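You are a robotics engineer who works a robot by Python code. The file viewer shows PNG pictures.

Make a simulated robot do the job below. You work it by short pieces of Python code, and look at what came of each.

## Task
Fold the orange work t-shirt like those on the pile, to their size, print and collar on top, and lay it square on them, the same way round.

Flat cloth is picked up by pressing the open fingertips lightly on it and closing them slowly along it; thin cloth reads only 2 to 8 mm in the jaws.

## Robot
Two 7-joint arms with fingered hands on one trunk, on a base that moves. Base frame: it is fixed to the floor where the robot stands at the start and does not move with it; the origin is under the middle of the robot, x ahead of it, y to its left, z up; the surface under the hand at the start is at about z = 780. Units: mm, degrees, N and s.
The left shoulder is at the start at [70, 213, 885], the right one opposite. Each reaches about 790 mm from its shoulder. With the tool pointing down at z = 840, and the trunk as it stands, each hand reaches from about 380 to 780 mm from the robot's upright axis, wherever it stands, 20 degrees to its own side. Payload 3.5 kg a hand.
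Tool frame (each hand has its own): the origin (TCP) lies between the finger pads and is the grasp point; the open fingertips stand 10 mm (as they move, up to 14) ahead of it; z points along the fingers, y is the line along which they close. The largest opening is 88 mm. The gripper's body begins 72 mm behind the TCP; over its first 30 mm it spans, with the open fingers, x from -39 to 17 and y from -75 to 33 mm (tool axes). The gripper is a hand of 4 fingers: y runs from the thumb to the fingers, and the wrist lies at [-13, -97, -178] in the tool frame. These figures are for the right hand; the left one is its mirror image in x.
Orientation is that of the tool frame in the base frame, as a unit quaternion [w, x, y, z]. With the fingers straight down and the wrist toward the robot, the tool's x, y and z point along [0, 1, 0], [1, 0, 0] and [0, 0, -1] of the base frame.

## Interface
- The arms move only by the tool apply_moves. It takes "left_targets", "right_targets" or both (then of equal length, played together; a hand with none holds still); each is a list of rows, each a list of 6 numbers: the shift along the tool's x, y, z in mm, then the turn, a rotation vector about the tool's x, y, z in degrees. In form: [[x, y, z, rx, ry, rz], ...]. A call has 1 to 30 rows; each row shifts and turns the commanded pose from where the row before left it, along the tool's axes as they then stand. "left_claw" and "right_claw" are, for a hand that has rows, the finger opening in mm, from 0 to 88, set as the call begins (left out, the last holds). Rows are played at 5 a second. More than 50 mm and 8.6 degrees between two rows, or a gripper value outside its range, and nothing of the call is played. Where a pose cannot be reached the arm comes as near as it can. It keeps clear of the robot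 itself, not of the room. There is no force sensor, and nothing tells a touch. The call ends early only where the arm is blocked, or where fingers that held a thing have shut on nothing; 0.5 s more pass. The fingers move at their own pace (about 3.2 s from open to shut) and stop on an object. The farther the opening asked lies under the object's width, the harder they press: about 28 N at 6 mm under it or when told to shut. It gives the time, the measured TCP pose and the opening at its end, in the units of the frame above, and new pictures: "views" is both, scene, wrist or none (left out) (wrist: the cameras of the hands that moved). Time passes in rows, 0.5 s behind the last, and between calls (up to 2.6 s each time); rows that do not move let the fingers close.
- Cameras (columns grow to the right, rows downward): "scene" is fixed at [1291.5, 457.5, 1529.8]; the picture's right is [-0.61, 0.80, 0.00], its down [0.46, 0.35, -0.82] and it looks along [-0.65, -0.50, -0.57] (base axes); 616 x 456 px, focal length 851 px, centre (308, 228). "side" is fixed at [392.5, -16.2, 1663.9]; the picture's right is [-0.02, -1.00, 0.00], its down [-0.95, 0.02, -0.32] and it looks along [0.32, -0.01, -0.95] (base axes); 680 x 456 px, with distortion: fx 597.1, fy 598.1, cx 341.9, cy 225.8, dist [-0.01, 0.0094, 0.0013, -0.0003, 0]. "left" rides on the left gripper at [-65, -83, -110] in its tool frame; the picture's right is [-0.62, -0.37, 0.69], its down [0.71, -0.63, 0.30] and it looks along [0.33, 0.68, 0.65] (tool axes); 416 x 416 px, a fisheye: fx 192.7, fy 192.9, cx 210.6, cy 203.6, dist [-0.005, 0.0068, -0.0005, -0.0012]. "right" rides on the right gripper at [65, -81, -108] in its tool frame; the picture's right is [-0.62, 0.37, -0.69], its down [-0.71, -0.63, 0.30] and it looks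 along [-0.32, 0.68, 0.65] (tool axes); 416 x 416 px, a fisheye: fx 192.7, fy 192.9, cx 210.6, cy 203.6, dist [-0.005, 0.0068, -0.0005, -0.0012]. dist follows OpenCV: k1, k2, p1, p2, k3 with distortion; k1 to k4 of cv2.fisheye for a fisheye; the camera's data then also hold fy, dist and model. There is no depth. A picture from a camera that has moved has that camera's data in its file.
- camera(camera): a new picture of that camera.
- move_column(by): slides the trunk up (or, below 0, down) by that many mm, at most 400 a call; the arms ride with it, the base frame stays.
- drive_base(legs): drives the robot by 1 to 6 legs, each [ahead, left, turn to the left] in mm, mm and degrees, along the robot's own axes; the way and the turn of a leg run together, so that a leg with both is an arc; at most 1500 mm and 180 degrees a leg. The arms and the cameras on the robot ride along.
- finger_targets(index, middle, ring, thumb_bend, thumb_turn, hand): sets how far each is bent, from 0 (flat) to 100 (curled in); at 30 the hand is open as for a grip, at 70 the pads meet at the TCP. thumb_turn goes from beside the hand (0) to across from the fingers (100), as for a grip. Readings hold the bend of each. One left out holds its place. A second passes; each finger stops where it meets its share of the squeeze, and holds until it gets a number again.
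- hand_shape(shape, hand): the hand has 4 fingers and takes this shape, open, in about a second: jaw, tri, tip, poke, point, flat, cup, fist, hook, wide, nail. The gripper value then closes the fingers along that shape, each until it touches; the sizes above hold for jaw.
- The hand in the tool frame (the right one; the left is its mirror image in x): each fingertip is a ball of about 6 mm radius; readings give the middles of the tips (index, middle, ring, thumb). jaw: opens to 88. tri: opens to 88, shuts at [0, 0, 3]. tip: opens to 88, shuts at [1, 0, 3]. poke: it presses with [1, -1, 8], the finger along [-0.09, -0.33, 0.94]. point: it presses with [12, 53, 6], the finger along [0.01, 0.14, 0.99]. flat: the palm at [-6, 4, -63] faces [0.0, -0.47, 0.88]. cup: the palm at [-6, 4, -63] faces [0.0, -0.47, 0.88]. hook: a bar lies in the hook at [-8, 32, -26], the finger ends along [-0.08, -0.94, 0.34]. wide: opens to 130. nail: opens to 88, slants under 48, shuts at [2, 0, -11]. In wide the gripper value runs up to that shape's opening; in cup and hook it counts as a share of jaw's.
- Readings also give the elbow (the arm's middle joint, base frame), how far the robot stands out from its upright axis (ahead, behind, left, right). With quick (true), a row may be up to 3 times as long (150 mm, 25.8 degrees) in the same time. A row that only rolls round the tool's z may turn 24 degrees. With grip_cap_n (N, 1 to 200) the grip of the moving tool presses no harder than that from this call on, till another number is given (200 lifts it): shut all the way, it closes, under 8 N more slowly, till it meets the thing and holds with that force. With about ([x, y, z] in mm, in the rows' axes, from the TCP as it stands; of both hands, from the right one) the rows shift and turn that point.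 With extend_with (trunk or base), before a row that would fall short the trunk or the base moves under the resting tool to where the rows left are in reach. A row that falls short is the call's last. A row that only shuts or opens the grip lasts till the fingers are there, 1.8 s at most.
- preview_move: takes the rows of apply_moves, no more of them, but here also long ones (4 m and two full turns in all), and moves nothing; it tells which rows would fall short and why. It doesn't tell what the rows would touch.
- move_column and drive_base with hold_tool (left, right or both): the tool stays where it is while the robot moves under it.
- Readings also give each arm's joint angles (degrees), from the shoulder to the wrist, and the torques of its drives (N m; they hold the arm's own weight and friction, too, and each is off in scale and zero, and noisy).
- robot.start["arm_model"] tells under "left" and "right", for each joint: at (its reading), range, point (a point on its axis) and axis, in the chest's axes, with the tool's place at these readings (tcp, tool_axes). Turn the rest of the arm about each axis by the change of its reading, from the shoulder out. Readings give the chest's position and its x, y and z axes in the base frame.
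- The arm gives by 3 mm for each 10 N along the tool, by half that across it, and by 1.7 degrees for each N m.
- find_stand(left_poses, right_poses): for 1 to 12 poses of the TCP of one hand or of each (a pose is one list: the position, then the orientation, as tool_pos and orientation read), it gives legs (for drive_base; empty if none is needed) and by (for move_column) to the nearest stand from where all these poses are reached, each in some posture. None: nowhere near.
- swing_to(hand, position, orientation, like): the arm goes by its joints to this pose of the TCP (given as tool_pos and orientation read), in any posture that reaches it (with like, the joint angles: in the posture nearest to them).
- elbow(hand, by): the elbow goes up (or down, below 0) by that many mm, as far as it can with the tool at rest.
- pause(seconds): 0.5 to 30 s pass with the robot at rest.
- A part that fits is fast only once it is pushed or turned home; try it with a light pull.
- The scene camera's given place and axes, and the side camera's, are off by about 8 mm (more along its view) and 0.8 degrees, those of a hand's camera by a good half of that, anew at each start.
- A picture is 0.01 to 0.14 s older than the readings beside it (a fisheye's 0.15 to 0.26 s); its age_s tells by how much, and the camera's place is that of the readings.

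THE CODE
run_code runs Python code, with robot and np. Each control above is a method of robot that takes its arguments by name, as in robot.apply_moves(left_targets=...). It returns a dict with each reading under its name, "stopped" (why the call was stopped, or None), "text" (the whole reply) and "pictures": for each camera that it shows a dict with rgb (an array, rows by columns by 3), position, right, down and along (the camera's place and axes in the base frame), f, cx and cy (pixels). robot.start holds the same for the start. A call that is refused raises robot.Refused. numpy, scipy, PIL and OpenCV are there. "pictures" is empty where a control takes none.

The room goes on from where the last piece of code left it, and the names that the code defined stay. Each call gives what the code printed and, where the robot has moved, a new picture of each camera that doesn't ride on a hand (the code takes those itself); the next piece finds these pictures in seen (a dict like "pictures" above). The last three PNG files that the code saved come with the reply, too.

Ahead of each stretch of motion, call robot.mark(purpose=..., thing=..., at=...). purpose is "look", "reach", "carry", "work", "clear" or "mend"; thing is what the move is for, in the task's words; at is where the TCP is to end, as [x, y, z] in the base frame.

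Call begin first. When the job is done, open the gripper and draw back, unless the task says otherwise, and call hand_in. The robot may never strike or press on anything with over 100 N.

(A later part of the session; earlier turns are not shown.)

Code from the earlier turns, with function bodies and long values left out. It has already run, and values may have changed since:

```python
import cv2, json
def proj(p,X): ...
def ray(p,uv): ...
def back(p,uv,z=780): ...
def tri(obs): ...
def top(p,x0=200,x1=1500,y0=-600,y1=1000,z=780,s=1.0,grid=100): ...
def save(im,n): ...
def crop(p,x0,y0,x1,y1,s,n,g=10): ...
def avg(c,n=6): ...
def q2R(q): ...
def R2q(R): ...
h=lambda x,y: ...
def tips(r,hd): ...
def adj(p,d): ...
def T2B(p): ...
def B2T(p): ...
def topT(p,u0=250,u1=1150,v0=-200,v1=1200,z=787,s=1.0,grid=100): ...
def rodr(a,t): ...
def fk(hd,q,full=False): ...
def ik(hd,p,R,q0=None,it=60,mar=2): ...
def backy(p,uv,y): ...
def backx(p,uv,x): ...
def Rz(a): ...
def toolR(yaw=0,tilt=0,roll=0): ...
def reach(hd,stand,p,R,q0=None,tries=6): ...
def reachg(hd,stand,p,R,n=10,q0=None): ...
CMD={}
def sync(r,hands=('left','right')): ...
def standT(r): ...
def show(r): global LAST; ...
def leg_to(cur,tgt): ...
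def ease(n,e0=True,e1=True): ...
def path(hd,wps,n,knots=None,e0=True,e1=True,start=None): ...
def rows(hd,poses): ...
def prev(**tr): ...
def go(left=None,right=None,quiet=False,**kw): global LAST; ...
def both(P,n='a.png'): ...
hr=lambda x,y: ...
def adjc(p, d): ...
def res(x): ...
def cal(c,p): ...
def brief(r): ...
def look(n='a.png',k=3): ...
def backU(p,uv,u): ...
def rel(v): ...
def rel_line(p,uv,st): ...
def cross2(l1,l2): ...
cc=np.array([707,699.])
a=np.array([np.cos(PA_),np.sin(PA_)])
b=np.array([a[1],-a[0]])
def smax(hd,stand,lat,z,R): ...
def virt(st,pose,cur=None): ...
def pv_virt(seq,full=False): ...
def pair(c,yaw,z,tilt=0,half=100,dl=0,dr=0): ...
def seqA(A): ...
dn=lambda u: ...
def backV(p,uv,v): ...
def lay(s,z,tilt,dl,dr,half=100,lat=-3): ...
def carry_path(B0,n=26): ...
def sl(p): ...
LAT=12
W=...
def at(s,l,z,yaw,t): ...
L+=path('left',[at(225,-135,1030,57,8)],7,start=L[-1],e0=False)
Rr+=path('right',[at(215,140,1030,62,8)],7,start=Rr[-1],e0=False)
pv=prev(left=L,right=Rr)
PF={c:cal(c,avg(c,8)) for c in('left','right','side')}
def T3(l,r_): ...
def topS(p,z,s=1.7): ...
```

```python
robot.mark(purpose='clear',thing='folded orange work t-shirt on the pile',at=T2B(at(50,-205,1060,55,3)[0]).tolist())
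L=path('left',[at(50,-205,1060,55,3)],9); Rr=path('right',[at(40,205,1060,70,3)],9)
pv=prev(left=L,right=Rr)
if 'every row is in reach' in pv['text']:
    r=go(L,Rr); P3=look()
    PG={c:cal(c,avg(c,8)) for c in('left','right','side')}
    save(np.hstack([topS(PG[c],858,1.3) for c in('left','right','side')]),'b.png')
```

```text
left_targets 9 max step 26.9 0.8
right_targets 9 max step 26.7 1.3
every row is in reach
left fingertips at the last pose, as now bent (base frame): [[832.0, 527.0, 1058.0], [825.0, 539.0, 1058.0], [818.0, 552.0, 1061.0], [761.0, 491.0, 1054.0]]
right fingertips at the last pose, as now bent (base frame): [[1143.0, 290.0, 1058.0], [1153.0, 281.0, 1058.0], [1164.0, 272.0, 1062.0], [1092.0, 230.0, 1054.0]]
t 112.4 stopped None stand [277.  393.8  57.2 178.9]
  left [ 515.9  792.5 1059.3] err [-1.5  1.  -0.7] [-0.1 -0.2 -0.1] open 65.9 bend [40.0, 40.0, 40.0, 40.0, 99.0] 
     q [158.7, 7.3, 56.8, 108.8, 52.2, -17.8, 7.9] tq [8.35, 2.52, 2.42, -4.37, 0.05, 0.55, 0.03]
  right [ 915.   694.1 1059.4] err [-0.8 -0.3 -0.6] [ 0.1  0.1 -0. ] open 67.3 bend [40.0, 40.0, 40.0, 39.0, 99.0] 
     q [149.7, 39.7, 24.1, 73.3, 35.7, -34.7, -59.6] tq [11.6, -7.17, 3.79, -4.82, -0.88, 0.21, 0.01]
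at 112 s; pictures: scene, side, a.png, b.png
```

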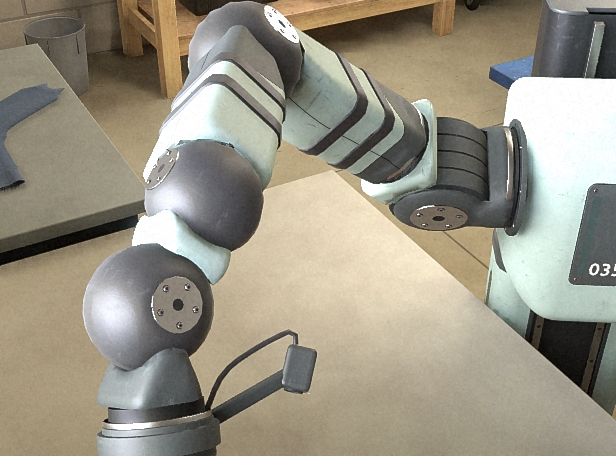

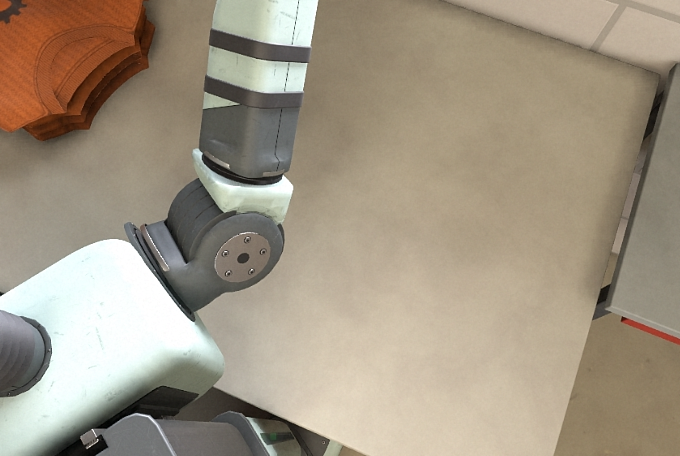

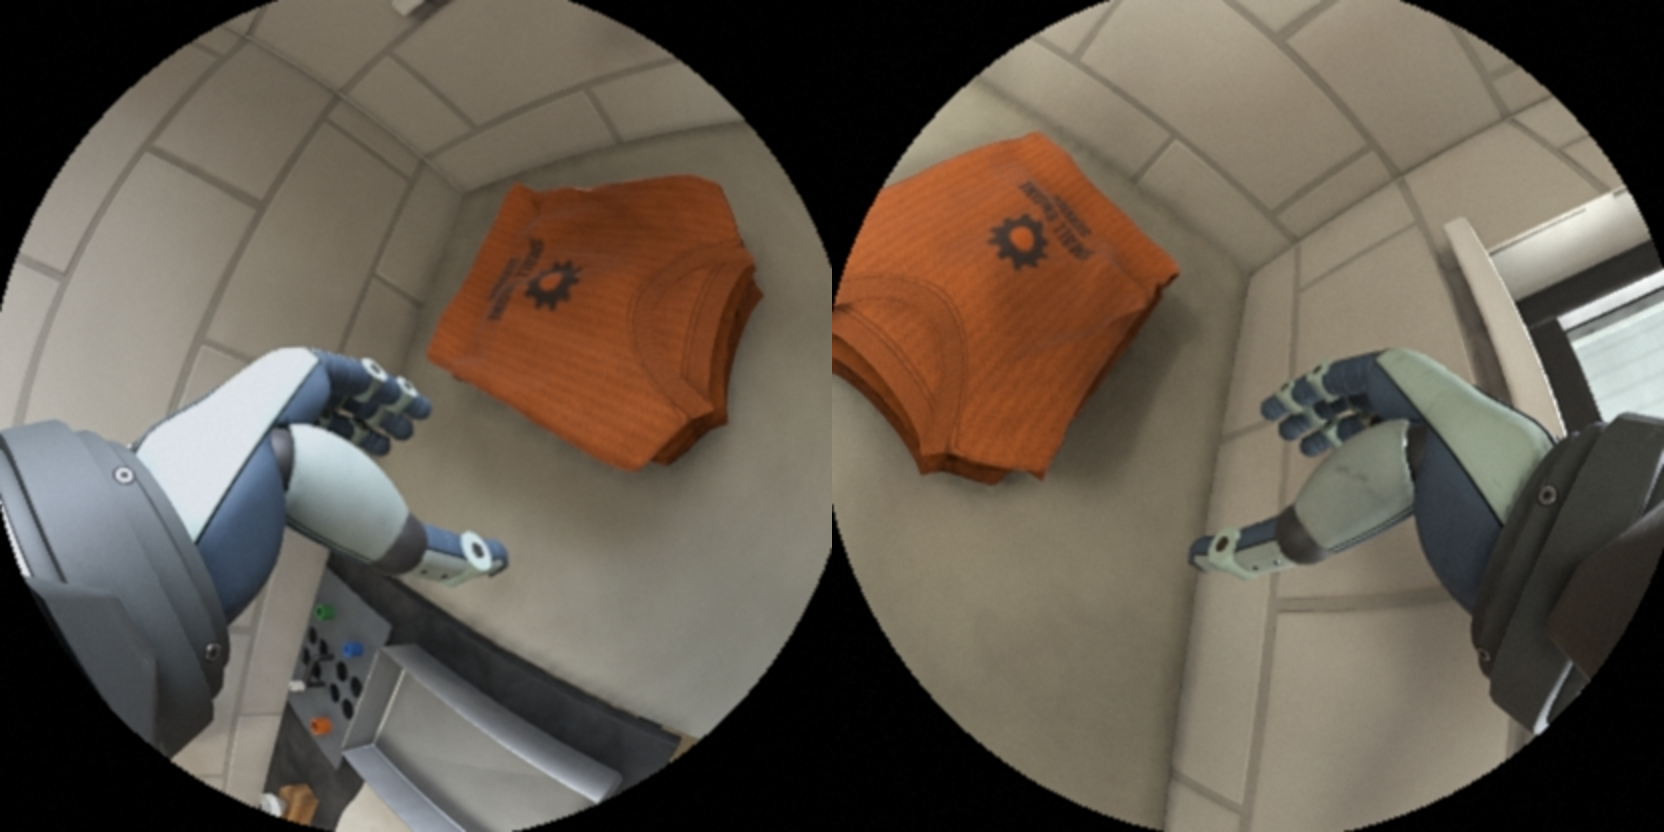

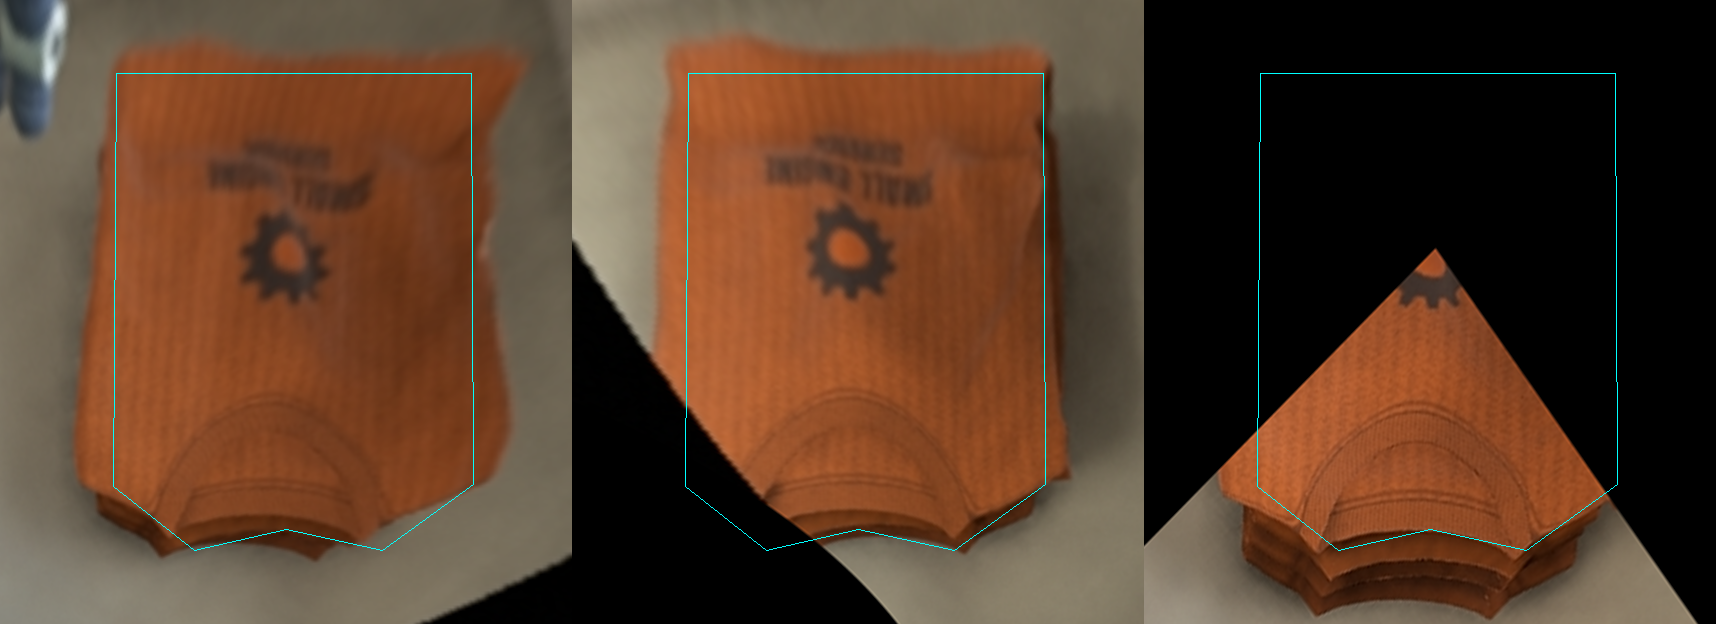

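```python
YA=77.7
Lp=path('left',[at(105,-195,900,YA-4,0),at(108,-182,843,YA-4,0)],12); Rp=path('right',[at(105,192,900,YA+3,0),at(108,180,843,YA+3,0)],12)
L2=path('left',[at(108,-132,843,YA-4,0)],6,start=Lp[-1]); R2_=path('right',[at(108,138,843,YA+3,0)],6,start=Rp[-1])
pv=prev(left=Lp+L2,right=Rp+R2_)
```

```text
left_targets 18 max step 24.8 2.7
right_targets 18 max step 25.2 1.6
every row is in reach
left fingertips at the last pose, as now bent (base frame): [[918.0, 541.0, 839.0], [908.0, 550.0, 839.0], [898.0, 560.0, 842.0], [863.0, 484.0, 839.0]]
right fingertips at the last pose, as now bent (base frame): [[1124.0, 389.0, 839.0], [1135.0, 381.0, 839.0], [1148.0, 375.0, 842.0], [1084.0, 321.0, 839.0]]
at 112 s; pictures: scene, side
```

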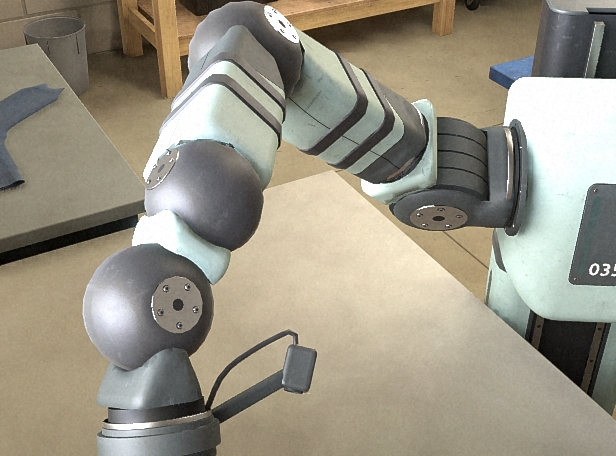

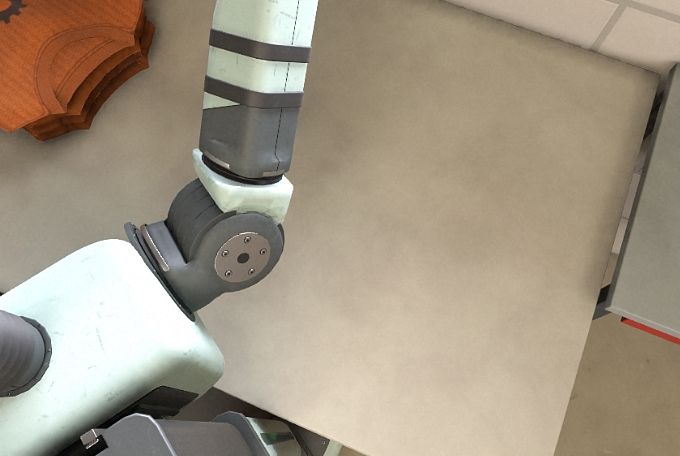

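```python
robot.mark(purpose='reach',thing='sides of the folded t-shirt, to square it',at=T2B(Lp[-1][0]).tolist())
r=go(Lp,Rp); P3=look()
PH={c:cal(c,avg(c,6)) for c in('left','right','side')}
save(np.hstack([topS(PH[c],858,1.3) for c in('left','right','side')]),'b.png')
```

```text
t 116.0 stopped None stand [277.  393.8  57.2 179. ]
  left [552.4 844.3 842.3] err [ 0.2  1.  -0.7] [ 0.1  0.2 -0. ] open 65.9 bend [40.0, 40.0, 40.0, 40.0, 99.0] 
     q [127.6, -10.8, 44.1, 96.3, 53.4, 0.4, 28.6] tq [12.81, 2.92, 1.88, -2.76, 0.31, 0.34, -0.02]
  right [905.9 766.5 842.4] err [ 0.   0.3 -0.6] [ 0.1  0.1 -0. ] open 67.3 bend [40.0, 40.0, 40.0, 39.0, 99.0] 
     q [115.4, 36.9, 31.1, 65.1, 15.9, -25.0, -63.6] tq [15.6, -3.25, 2.93, -4.42, -0.84, 0.27, 0.05]
at 116 s; pictures: scene, side, a.png, b.png
```

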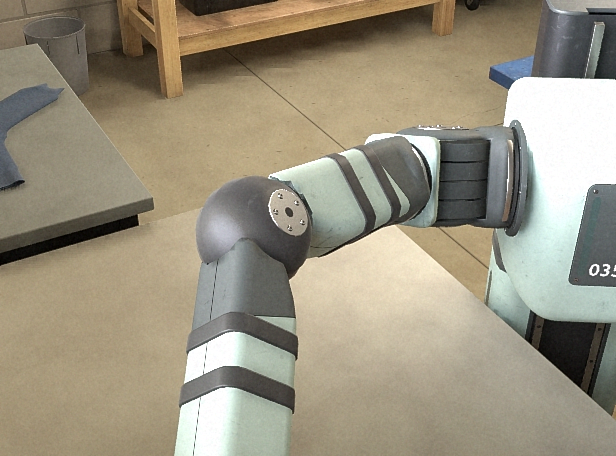

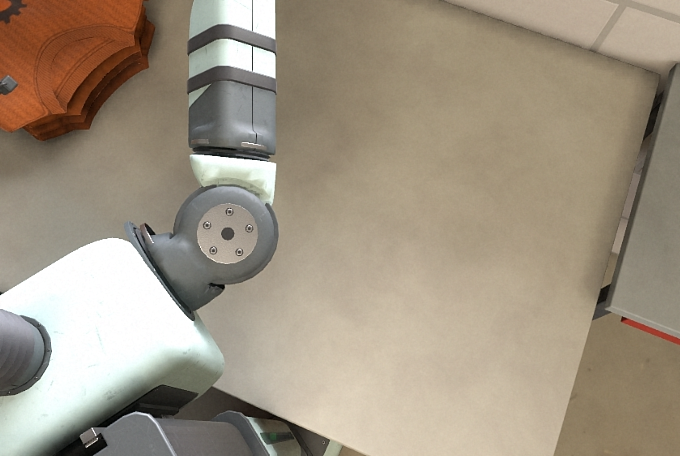

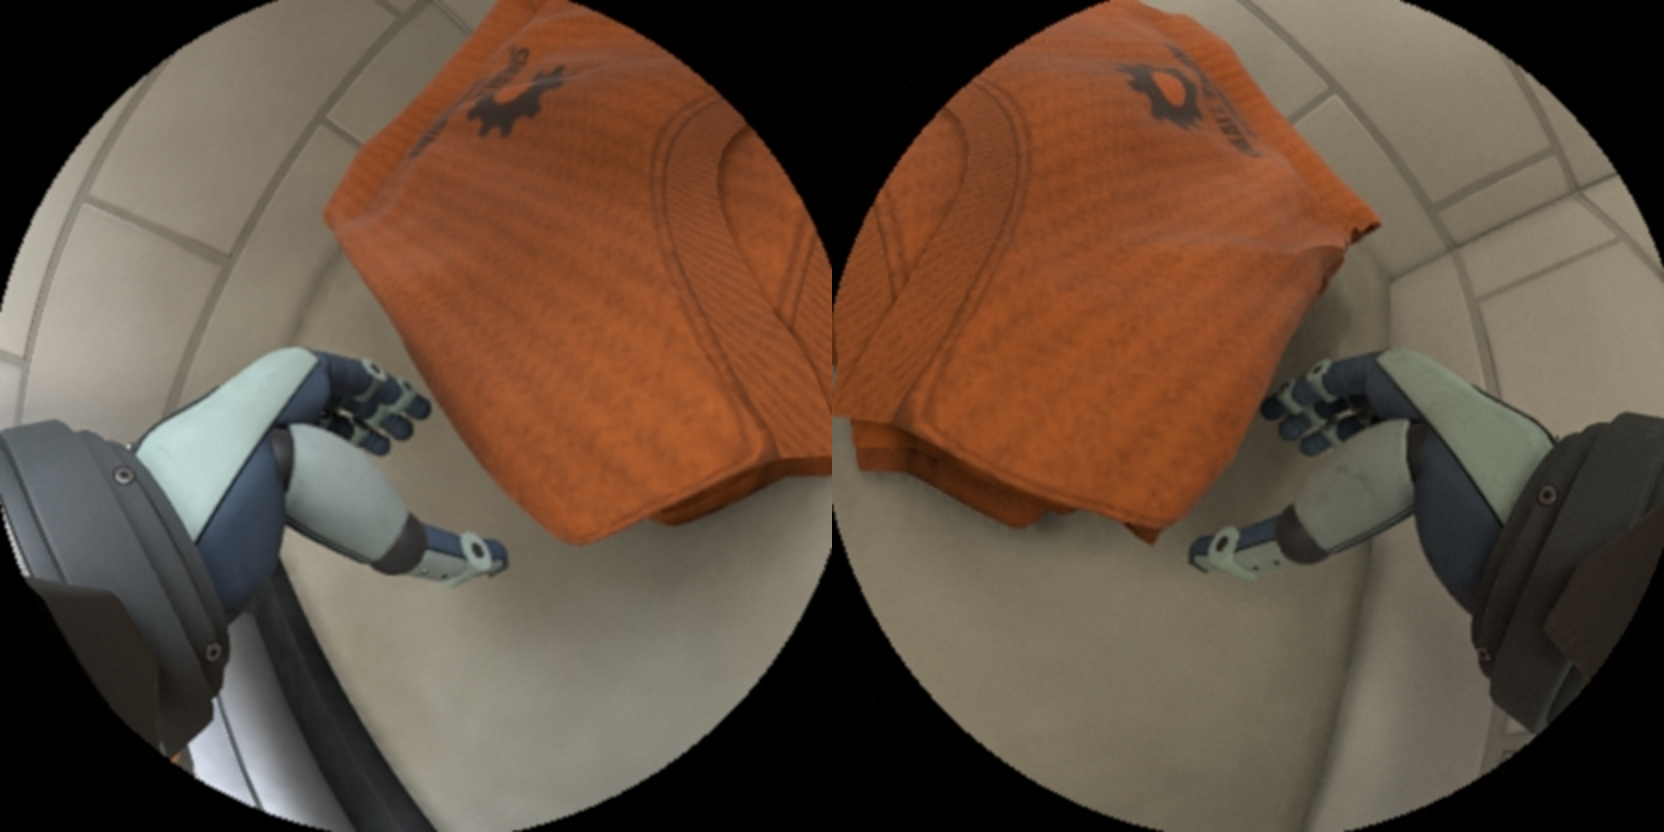

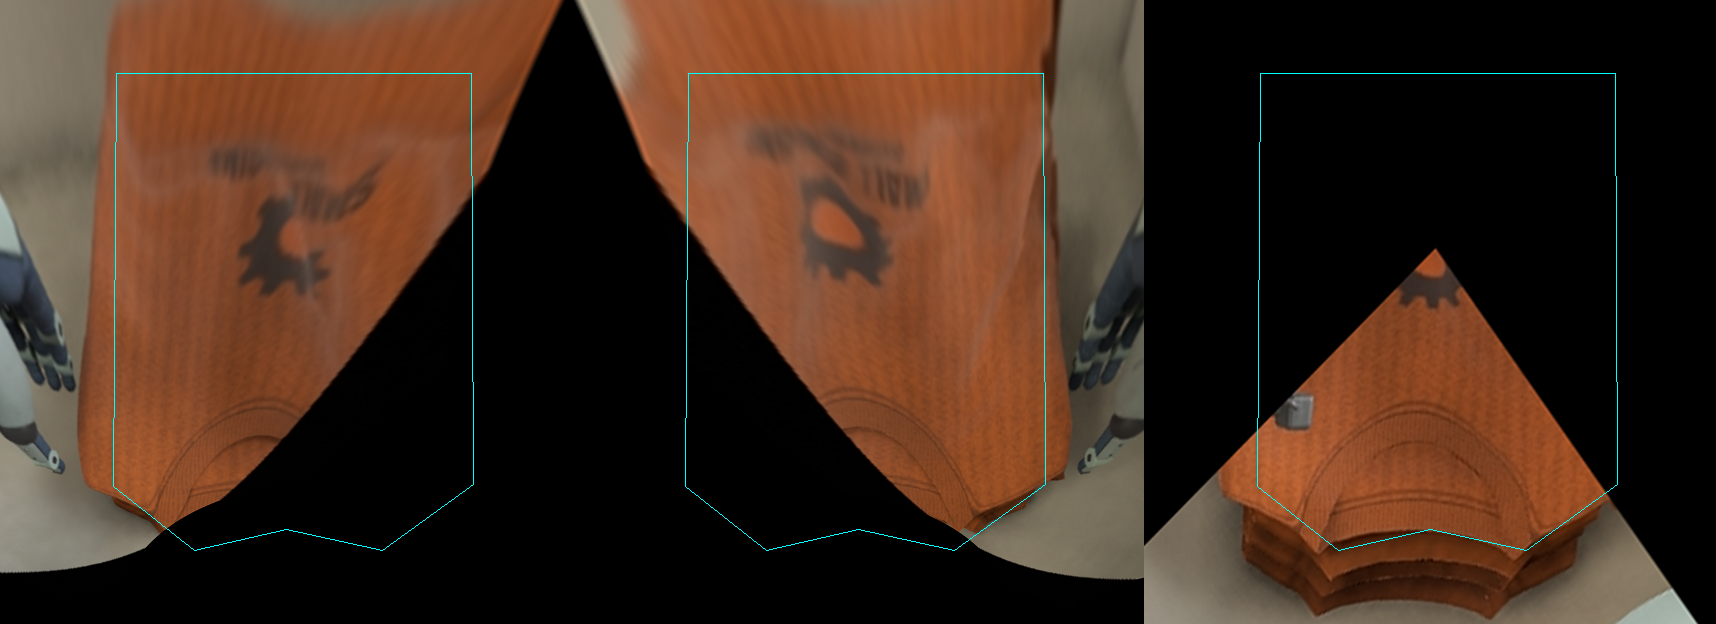

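```python
robot.mark(purpose='work',thing='folded t-shirt: push its sides in square with the pile',at=T2B(at(110,-130,843,0,0)[0]).tolist())
L2=path('left',[at(111,-130,843,YA-4,0)],8); R2_=path('right',[at(111,133,843,YA+3,0)],8)
r=go(L2,R2_); P3=look()
PI={c:cal(c,avg(c,4)) for c in('left','right','side')}
save(np.hstack([topS(PI[c],858,1.3) for c in('left','right','side')]),'b.png')
```

```text
t 118.1 stopped None stand [277.  393.8  57.2 179. ]
  left [594.4 841.  842.5] err [-9.2  5.9 -0.5] [0.5 1.  1.7] open 66.1 bend [40.0, 40.0, 40.0, 39.0, 100.0] 
     q [122.9, -17.4, 45.4, 81.9, 57.7, -5.1, 24.7] tq [14.16, -0.75, 9.4, -6.13, -5.26, 2.17, 0.35]
  right [871.1 775.2 842. ] err [10.5 -3.9 -1. ] [-0.2 -0.6 -1.8] open 65.9 bend [40.0, 40.0, 40.0, 40.0, 100.0] 
     q [118.5, 36.1, 31.6, 74.3, 18.6, -16.8, -59.5] tq [14.92, -9.89, 10.51, 4.48, -4.1, -3.37, 0.3]
at 118 s; pictures: scene, side, a.png, b.png
```

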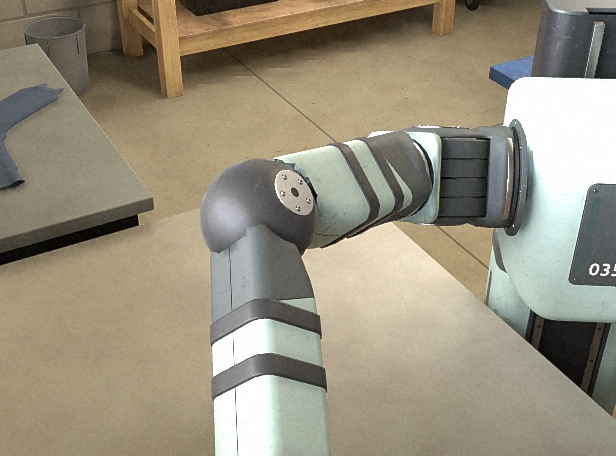

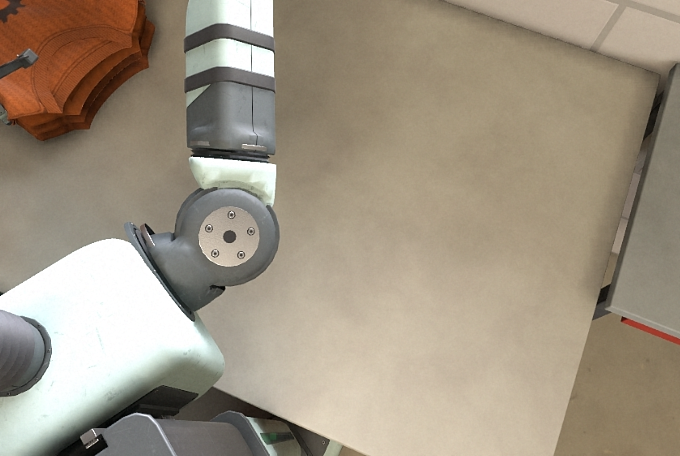

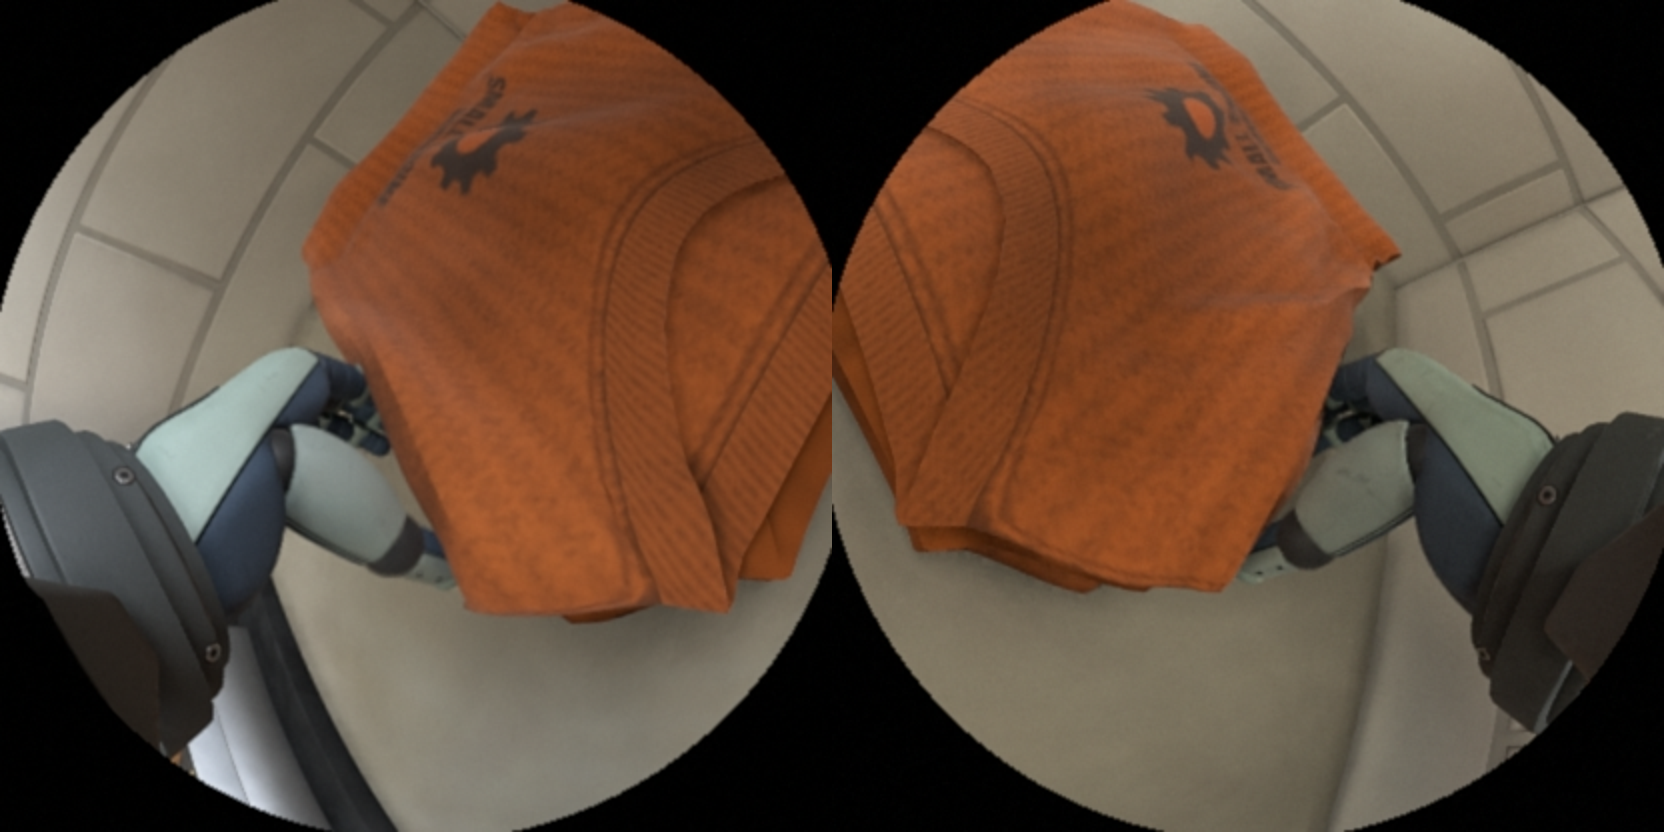

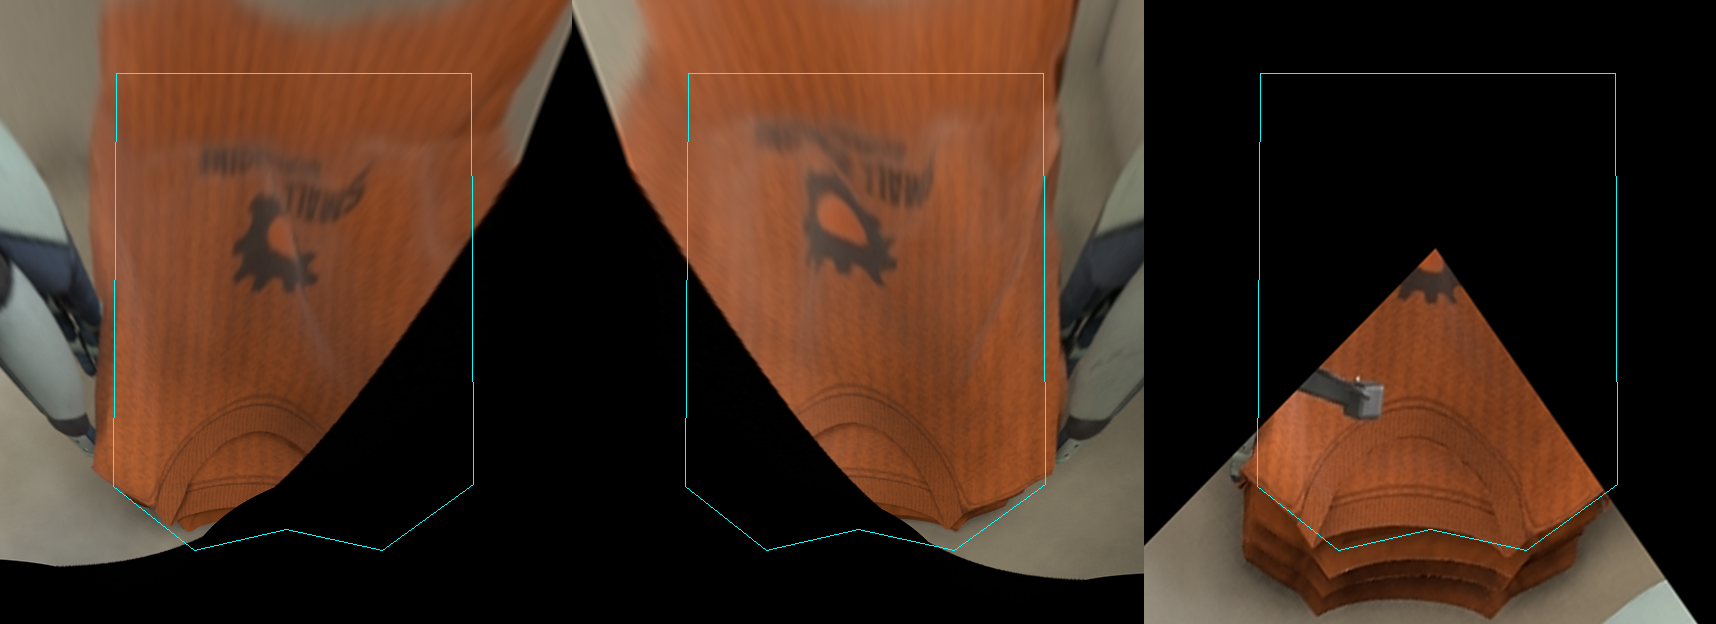

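```python
robot.mark(purpose='clear',thing='sides of the folded t-shirt',at=T2B(at(111,-178,853,0,0)[0]).tolist())
L2=path('left',[at(111,-150,843,YA-4,0),at(111,-178,853,YA-4,0)],6); R2_=path('right',[at(111,153,843,YA+3,0),at(111,180,853,YA+3,0)],6)
r=go(L2,R2_); P3=look()
PJ={c:cal(c,avg(c,4)) for c in('left','right','side')}
save(np.vstack([np.hstack([topS(Q[c],858,1.2)[200:] for c in('left','right','side')]) for Q in(PH,PJ)]),'b.png')
```

```text
t 120.0 stopped None stand [277.  393.8  57.2 179. ]
  left [556.9 846.4 852.3] err [ 0.1  1.  -0.7] [ 0.  -0.1 -0.2] open 67.8 bend [40.0, 40.0, 40.0, 39.0, 98.0] 
     q [127.3, -9.4, 46.2, 95.1, 55.3, 0.2, 26.5] tq [13.33, 3.37, 2.59, -2.81, 0.35, 0.35, 0.04]
  right [906.5 769.5 852.8] err [-0.   0.4 -0.2] [ 0.1  0.2 -0. ] open 67.1 bend [40.0, 40.0, 40.0, 39.0, 98.0] 
     q [116.5, 36.1, 30.2, 64.4, 15.8, -26.3, -62.6] tq [16.14, -3.48, 3.29, -4.11, -0.77, 0.28, 0.03]
at 120 s; pictures: scene, side, a.png, b.png
```

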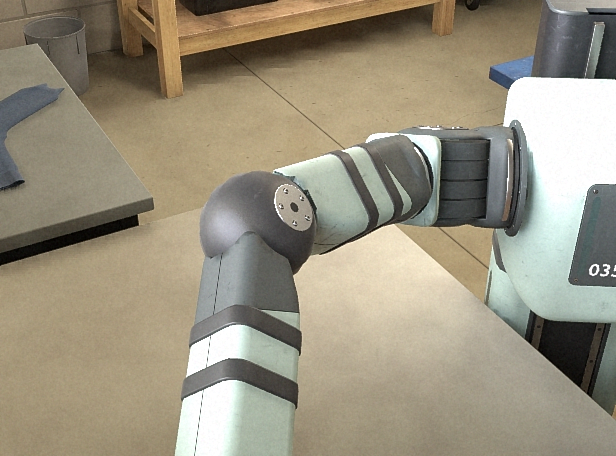

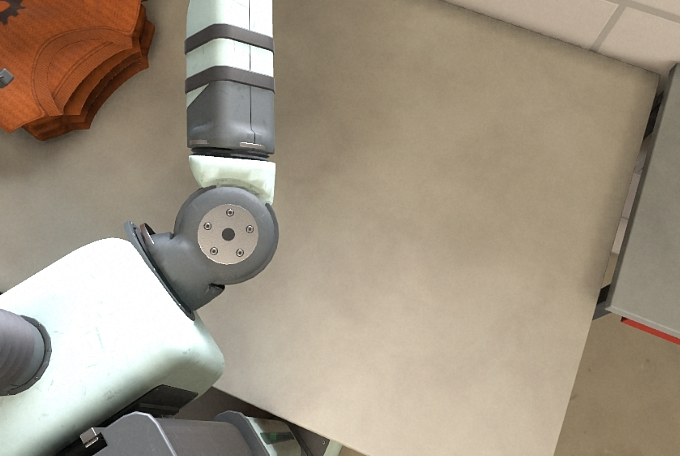

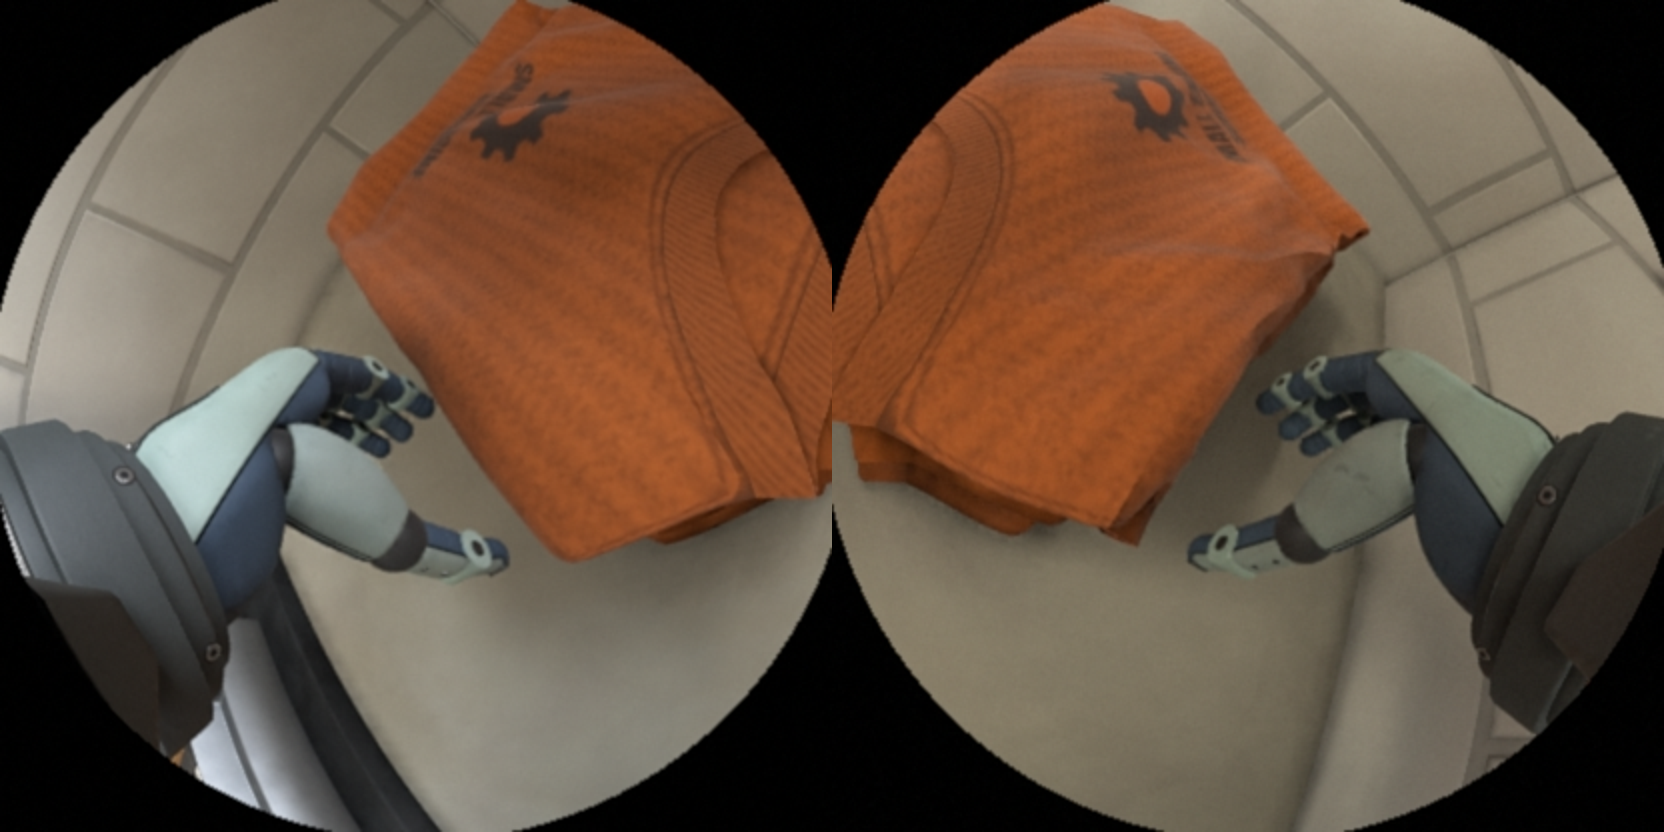

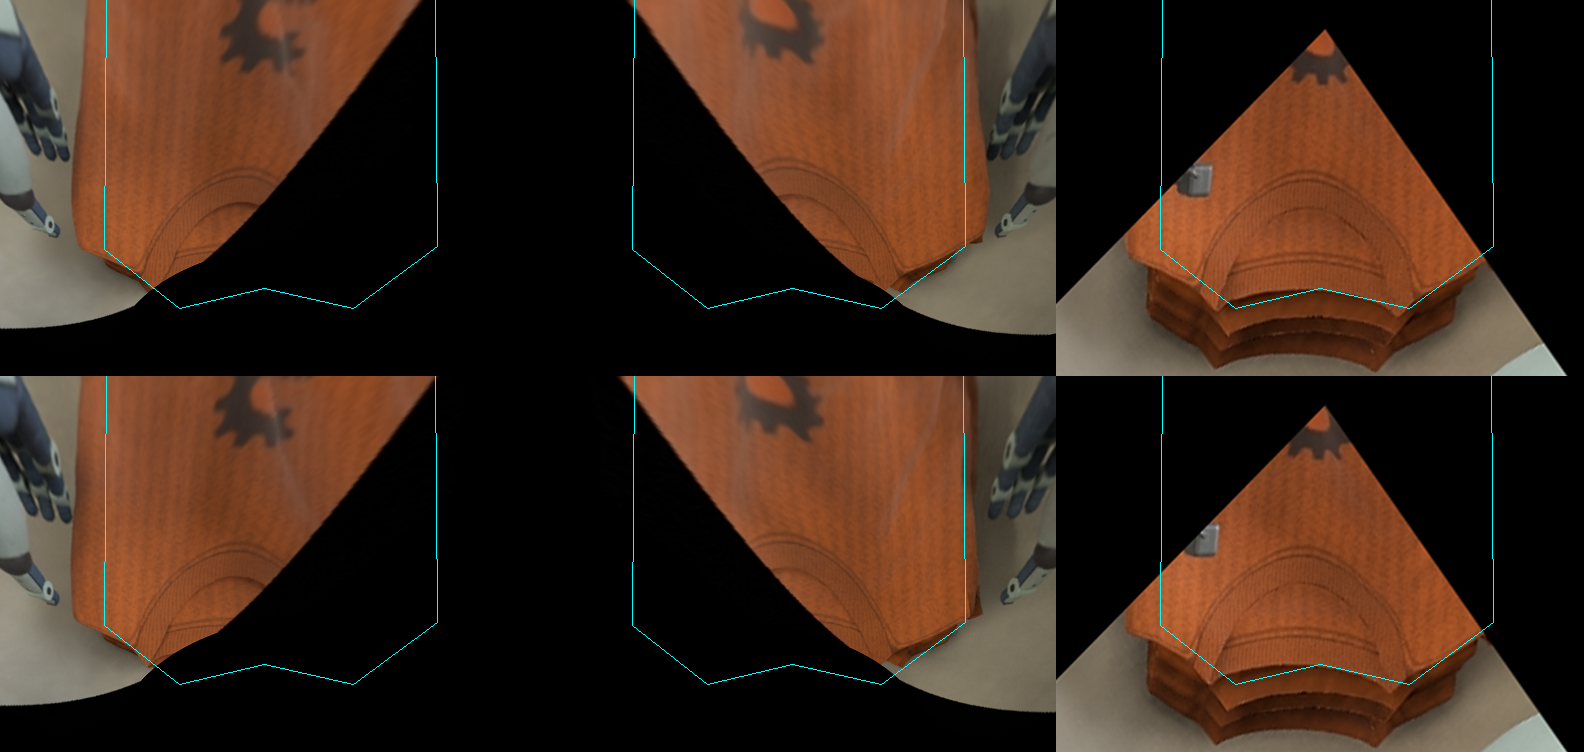

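```python
robot.mark(purpose='work',thing='folded t-shirt: push its sides in square with the pile',at=T2B(at(111,-108,857,0,0)[0]).tolist())
L2=path('left',[at(111,-165,857,YA-4,0),at(111,-135,857,YA-4,0)],6); R2_=path('right',[at(111,168,857,YA+3,0),at(111,140,857,YA+3,0)],6)
r=go(L2,R2_,quiet=True); brief(r)
def lat_err(r): return [float((B2T(r[hd+'_tool_pos'])-CMD[hd][0])[:2]@b) for hd in('left','right')]
print(lat_err(r))
if max(np.abs(lat_err(r)))<2.5:
    r=go(path('left',[at(111,-126,857,YA-4,0)],2),path('right',[at(111,135,857,YA+3,0)],2),quiet=True); brief(r); print(lat_err(r))
P3=look()
PI={c:cal(c,avg(c,4)) for c in('left','right','side')}
save(np.hstack([topS(PI[c],862,1.3)[200:] for c in('left','right','side')]),'b.png')
```

```text
l cmd z 857.0 err [-1.   1.3 -0.1] op 65.1 tipz [2.9, 2.9, 0.0, 2.6] tq [12.48, 3.68, 2.93, -3.1, -0.41, 0.46, 0.12]
r cmd z 857.0 err [ 0.3  0.6 -0.2] op 67.1 tipz [2.8, 2.8, 0.0, 3.0] tq [13.56, -2.94, 3.53, -3.51, -0.86, 0.14, 0.04]
[-1.2022837200598742, 0.18245972081120218]
l cmd z 857.0 err [-0.6  1.   0.5] op 64.5 tipz [2.9, 2.9, 0.0, 2.3] tq [12.63, 3.72, 2.49, -2.79, -0.28, 0.44, 0.14]
r cmd z 857.0 err [-0.1  0.1 -0.6] op 67.3 tipz [3.2, 2.8, 0.0, 3.0] tq [13.31, -3.73, 3.45, -2.87, -0.73, -0.21, 0.03]
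[-0.7829763969927046, -0.12179507126681616]
at 123 s; pictures: scene, side, a.png, b.png
```

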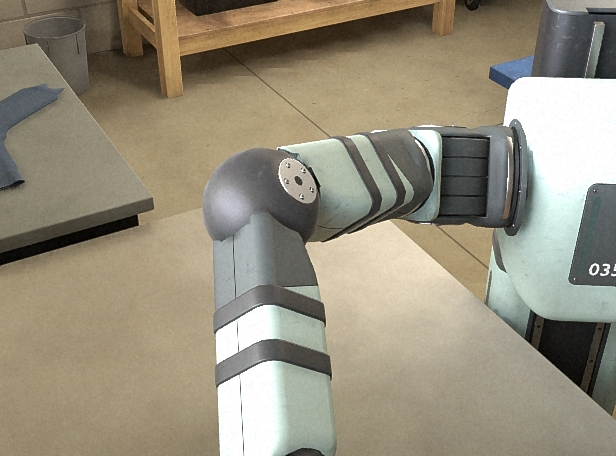

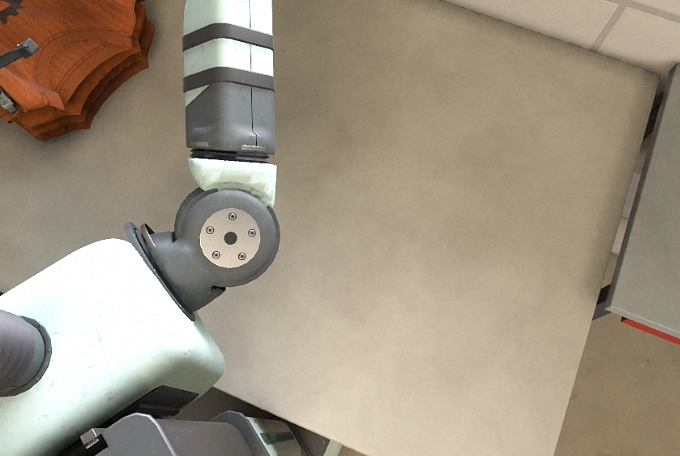

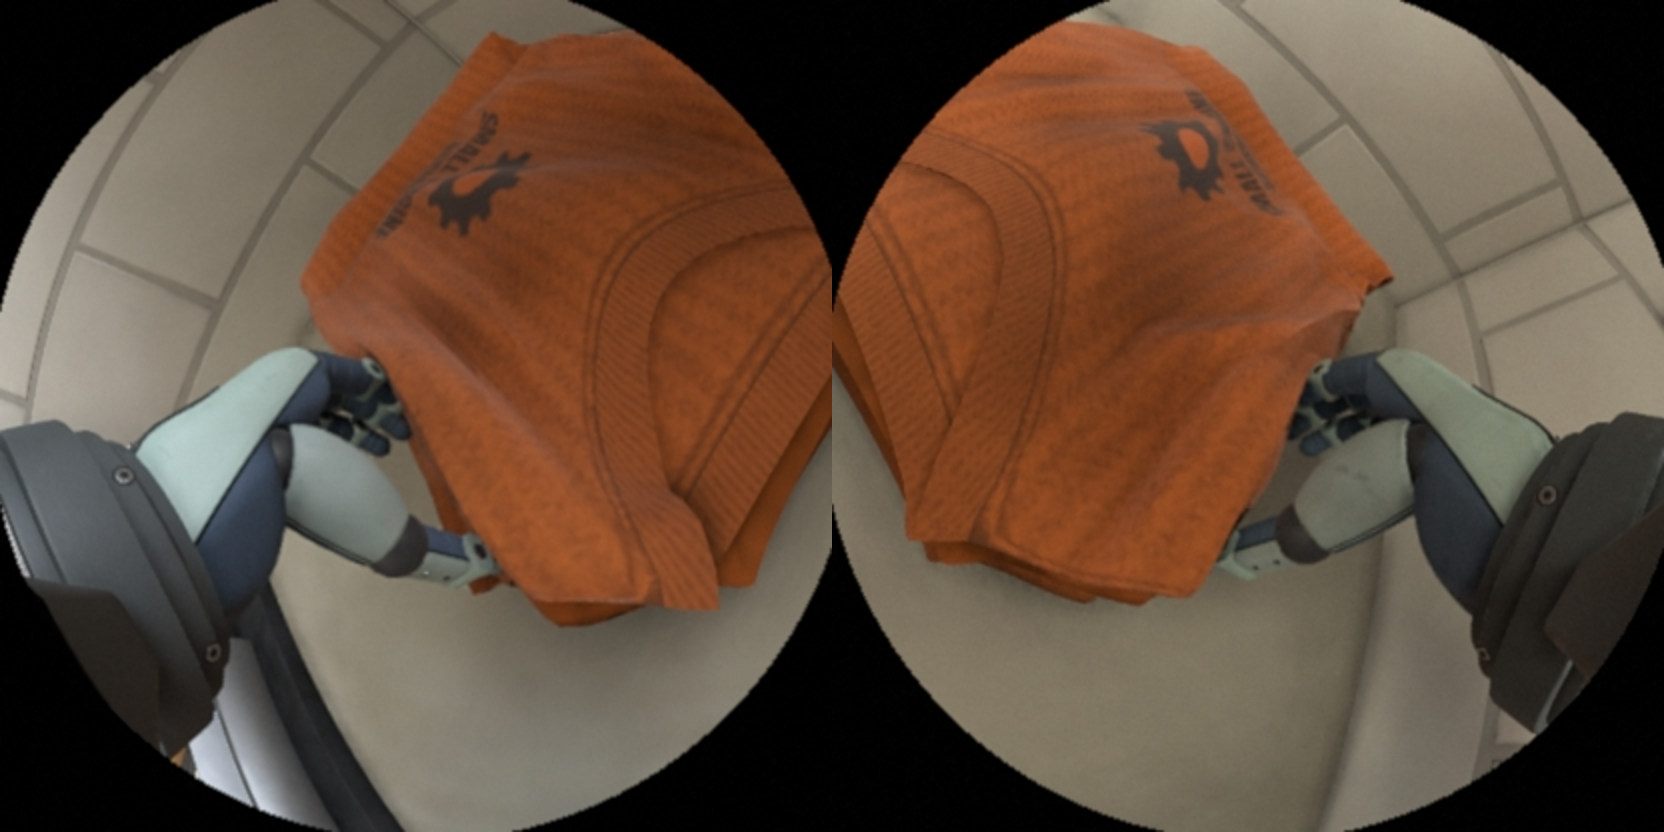

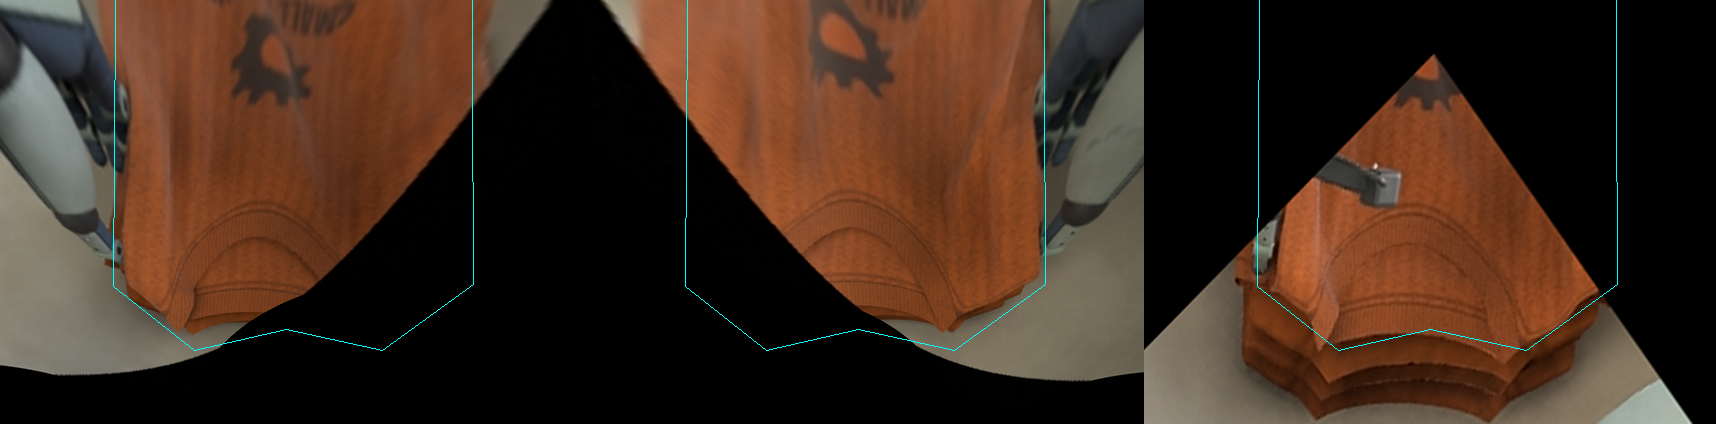

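```python
L2=[at(111,l,857,YA-4,0) for l in(-122,-118,-118,-118)]; R2_=[at(111,l,857,YA+3,0) for l in(134,133,133,133)]
r=go(L2,R2_,quiet=True); print(lat_err(r))
robot.mark(purpose='clear',thing='sides of the folded t-shirt',at=T2B(at(111,-185,900,0,0)[0]).tolist())
L2=path('left',[at(111,-160,858,YA-4,0),at(115,-182,895,YA-6,1)],8); R2_=path('right',[at(111,166,858,YA+3,0),at(115,182,895,YA,1)],8)
r=go(L2,R2_); P3=look()
PK={c:cal(c,avg(c,4)) for c in('left','right','side')}
save(np.vstack([np.hstack([topS(Q[c],858,1.2)[100:] for c in('left','right','side')]) for Q in(PJ,PK)]),'b.png')
```

```text
[-0.9440663563884901, -0.2369013103415373]
t 127.0 stopped None stand [277.  393.8  57.2 178.9]
  left [553.8 851.3 894.5] err [ 0.1  1.1 -0.5] [-0.1 -0.1 -0. ] open 66.8 bend [40.0, 40.0, 40.0, 40.0, 98.0] 
     q [133.3, -6.6, 47.4, 96.9, 54.8, -3.0, 23.1] tq [13.47, 3.93, 2.25, -2.77, 0.22, 0.47, 0.06]
  right [909.8 772.4 893.2] err [ 0.5 -0.2 -1.8] [0.2 0.2 0.1] open 64.3 bend [40.0, 40.0, 40.0, 42.0, 99.0] 
     q [121.8, 35.4, 29.2, 65.4, 18.2, -27.1, -59.4] tq [15.76, -3.45, 3.26, -4.12, -0.8, 0.39, 0.05]
at 127 s; pictures: scene, side, a.png, b.png
```

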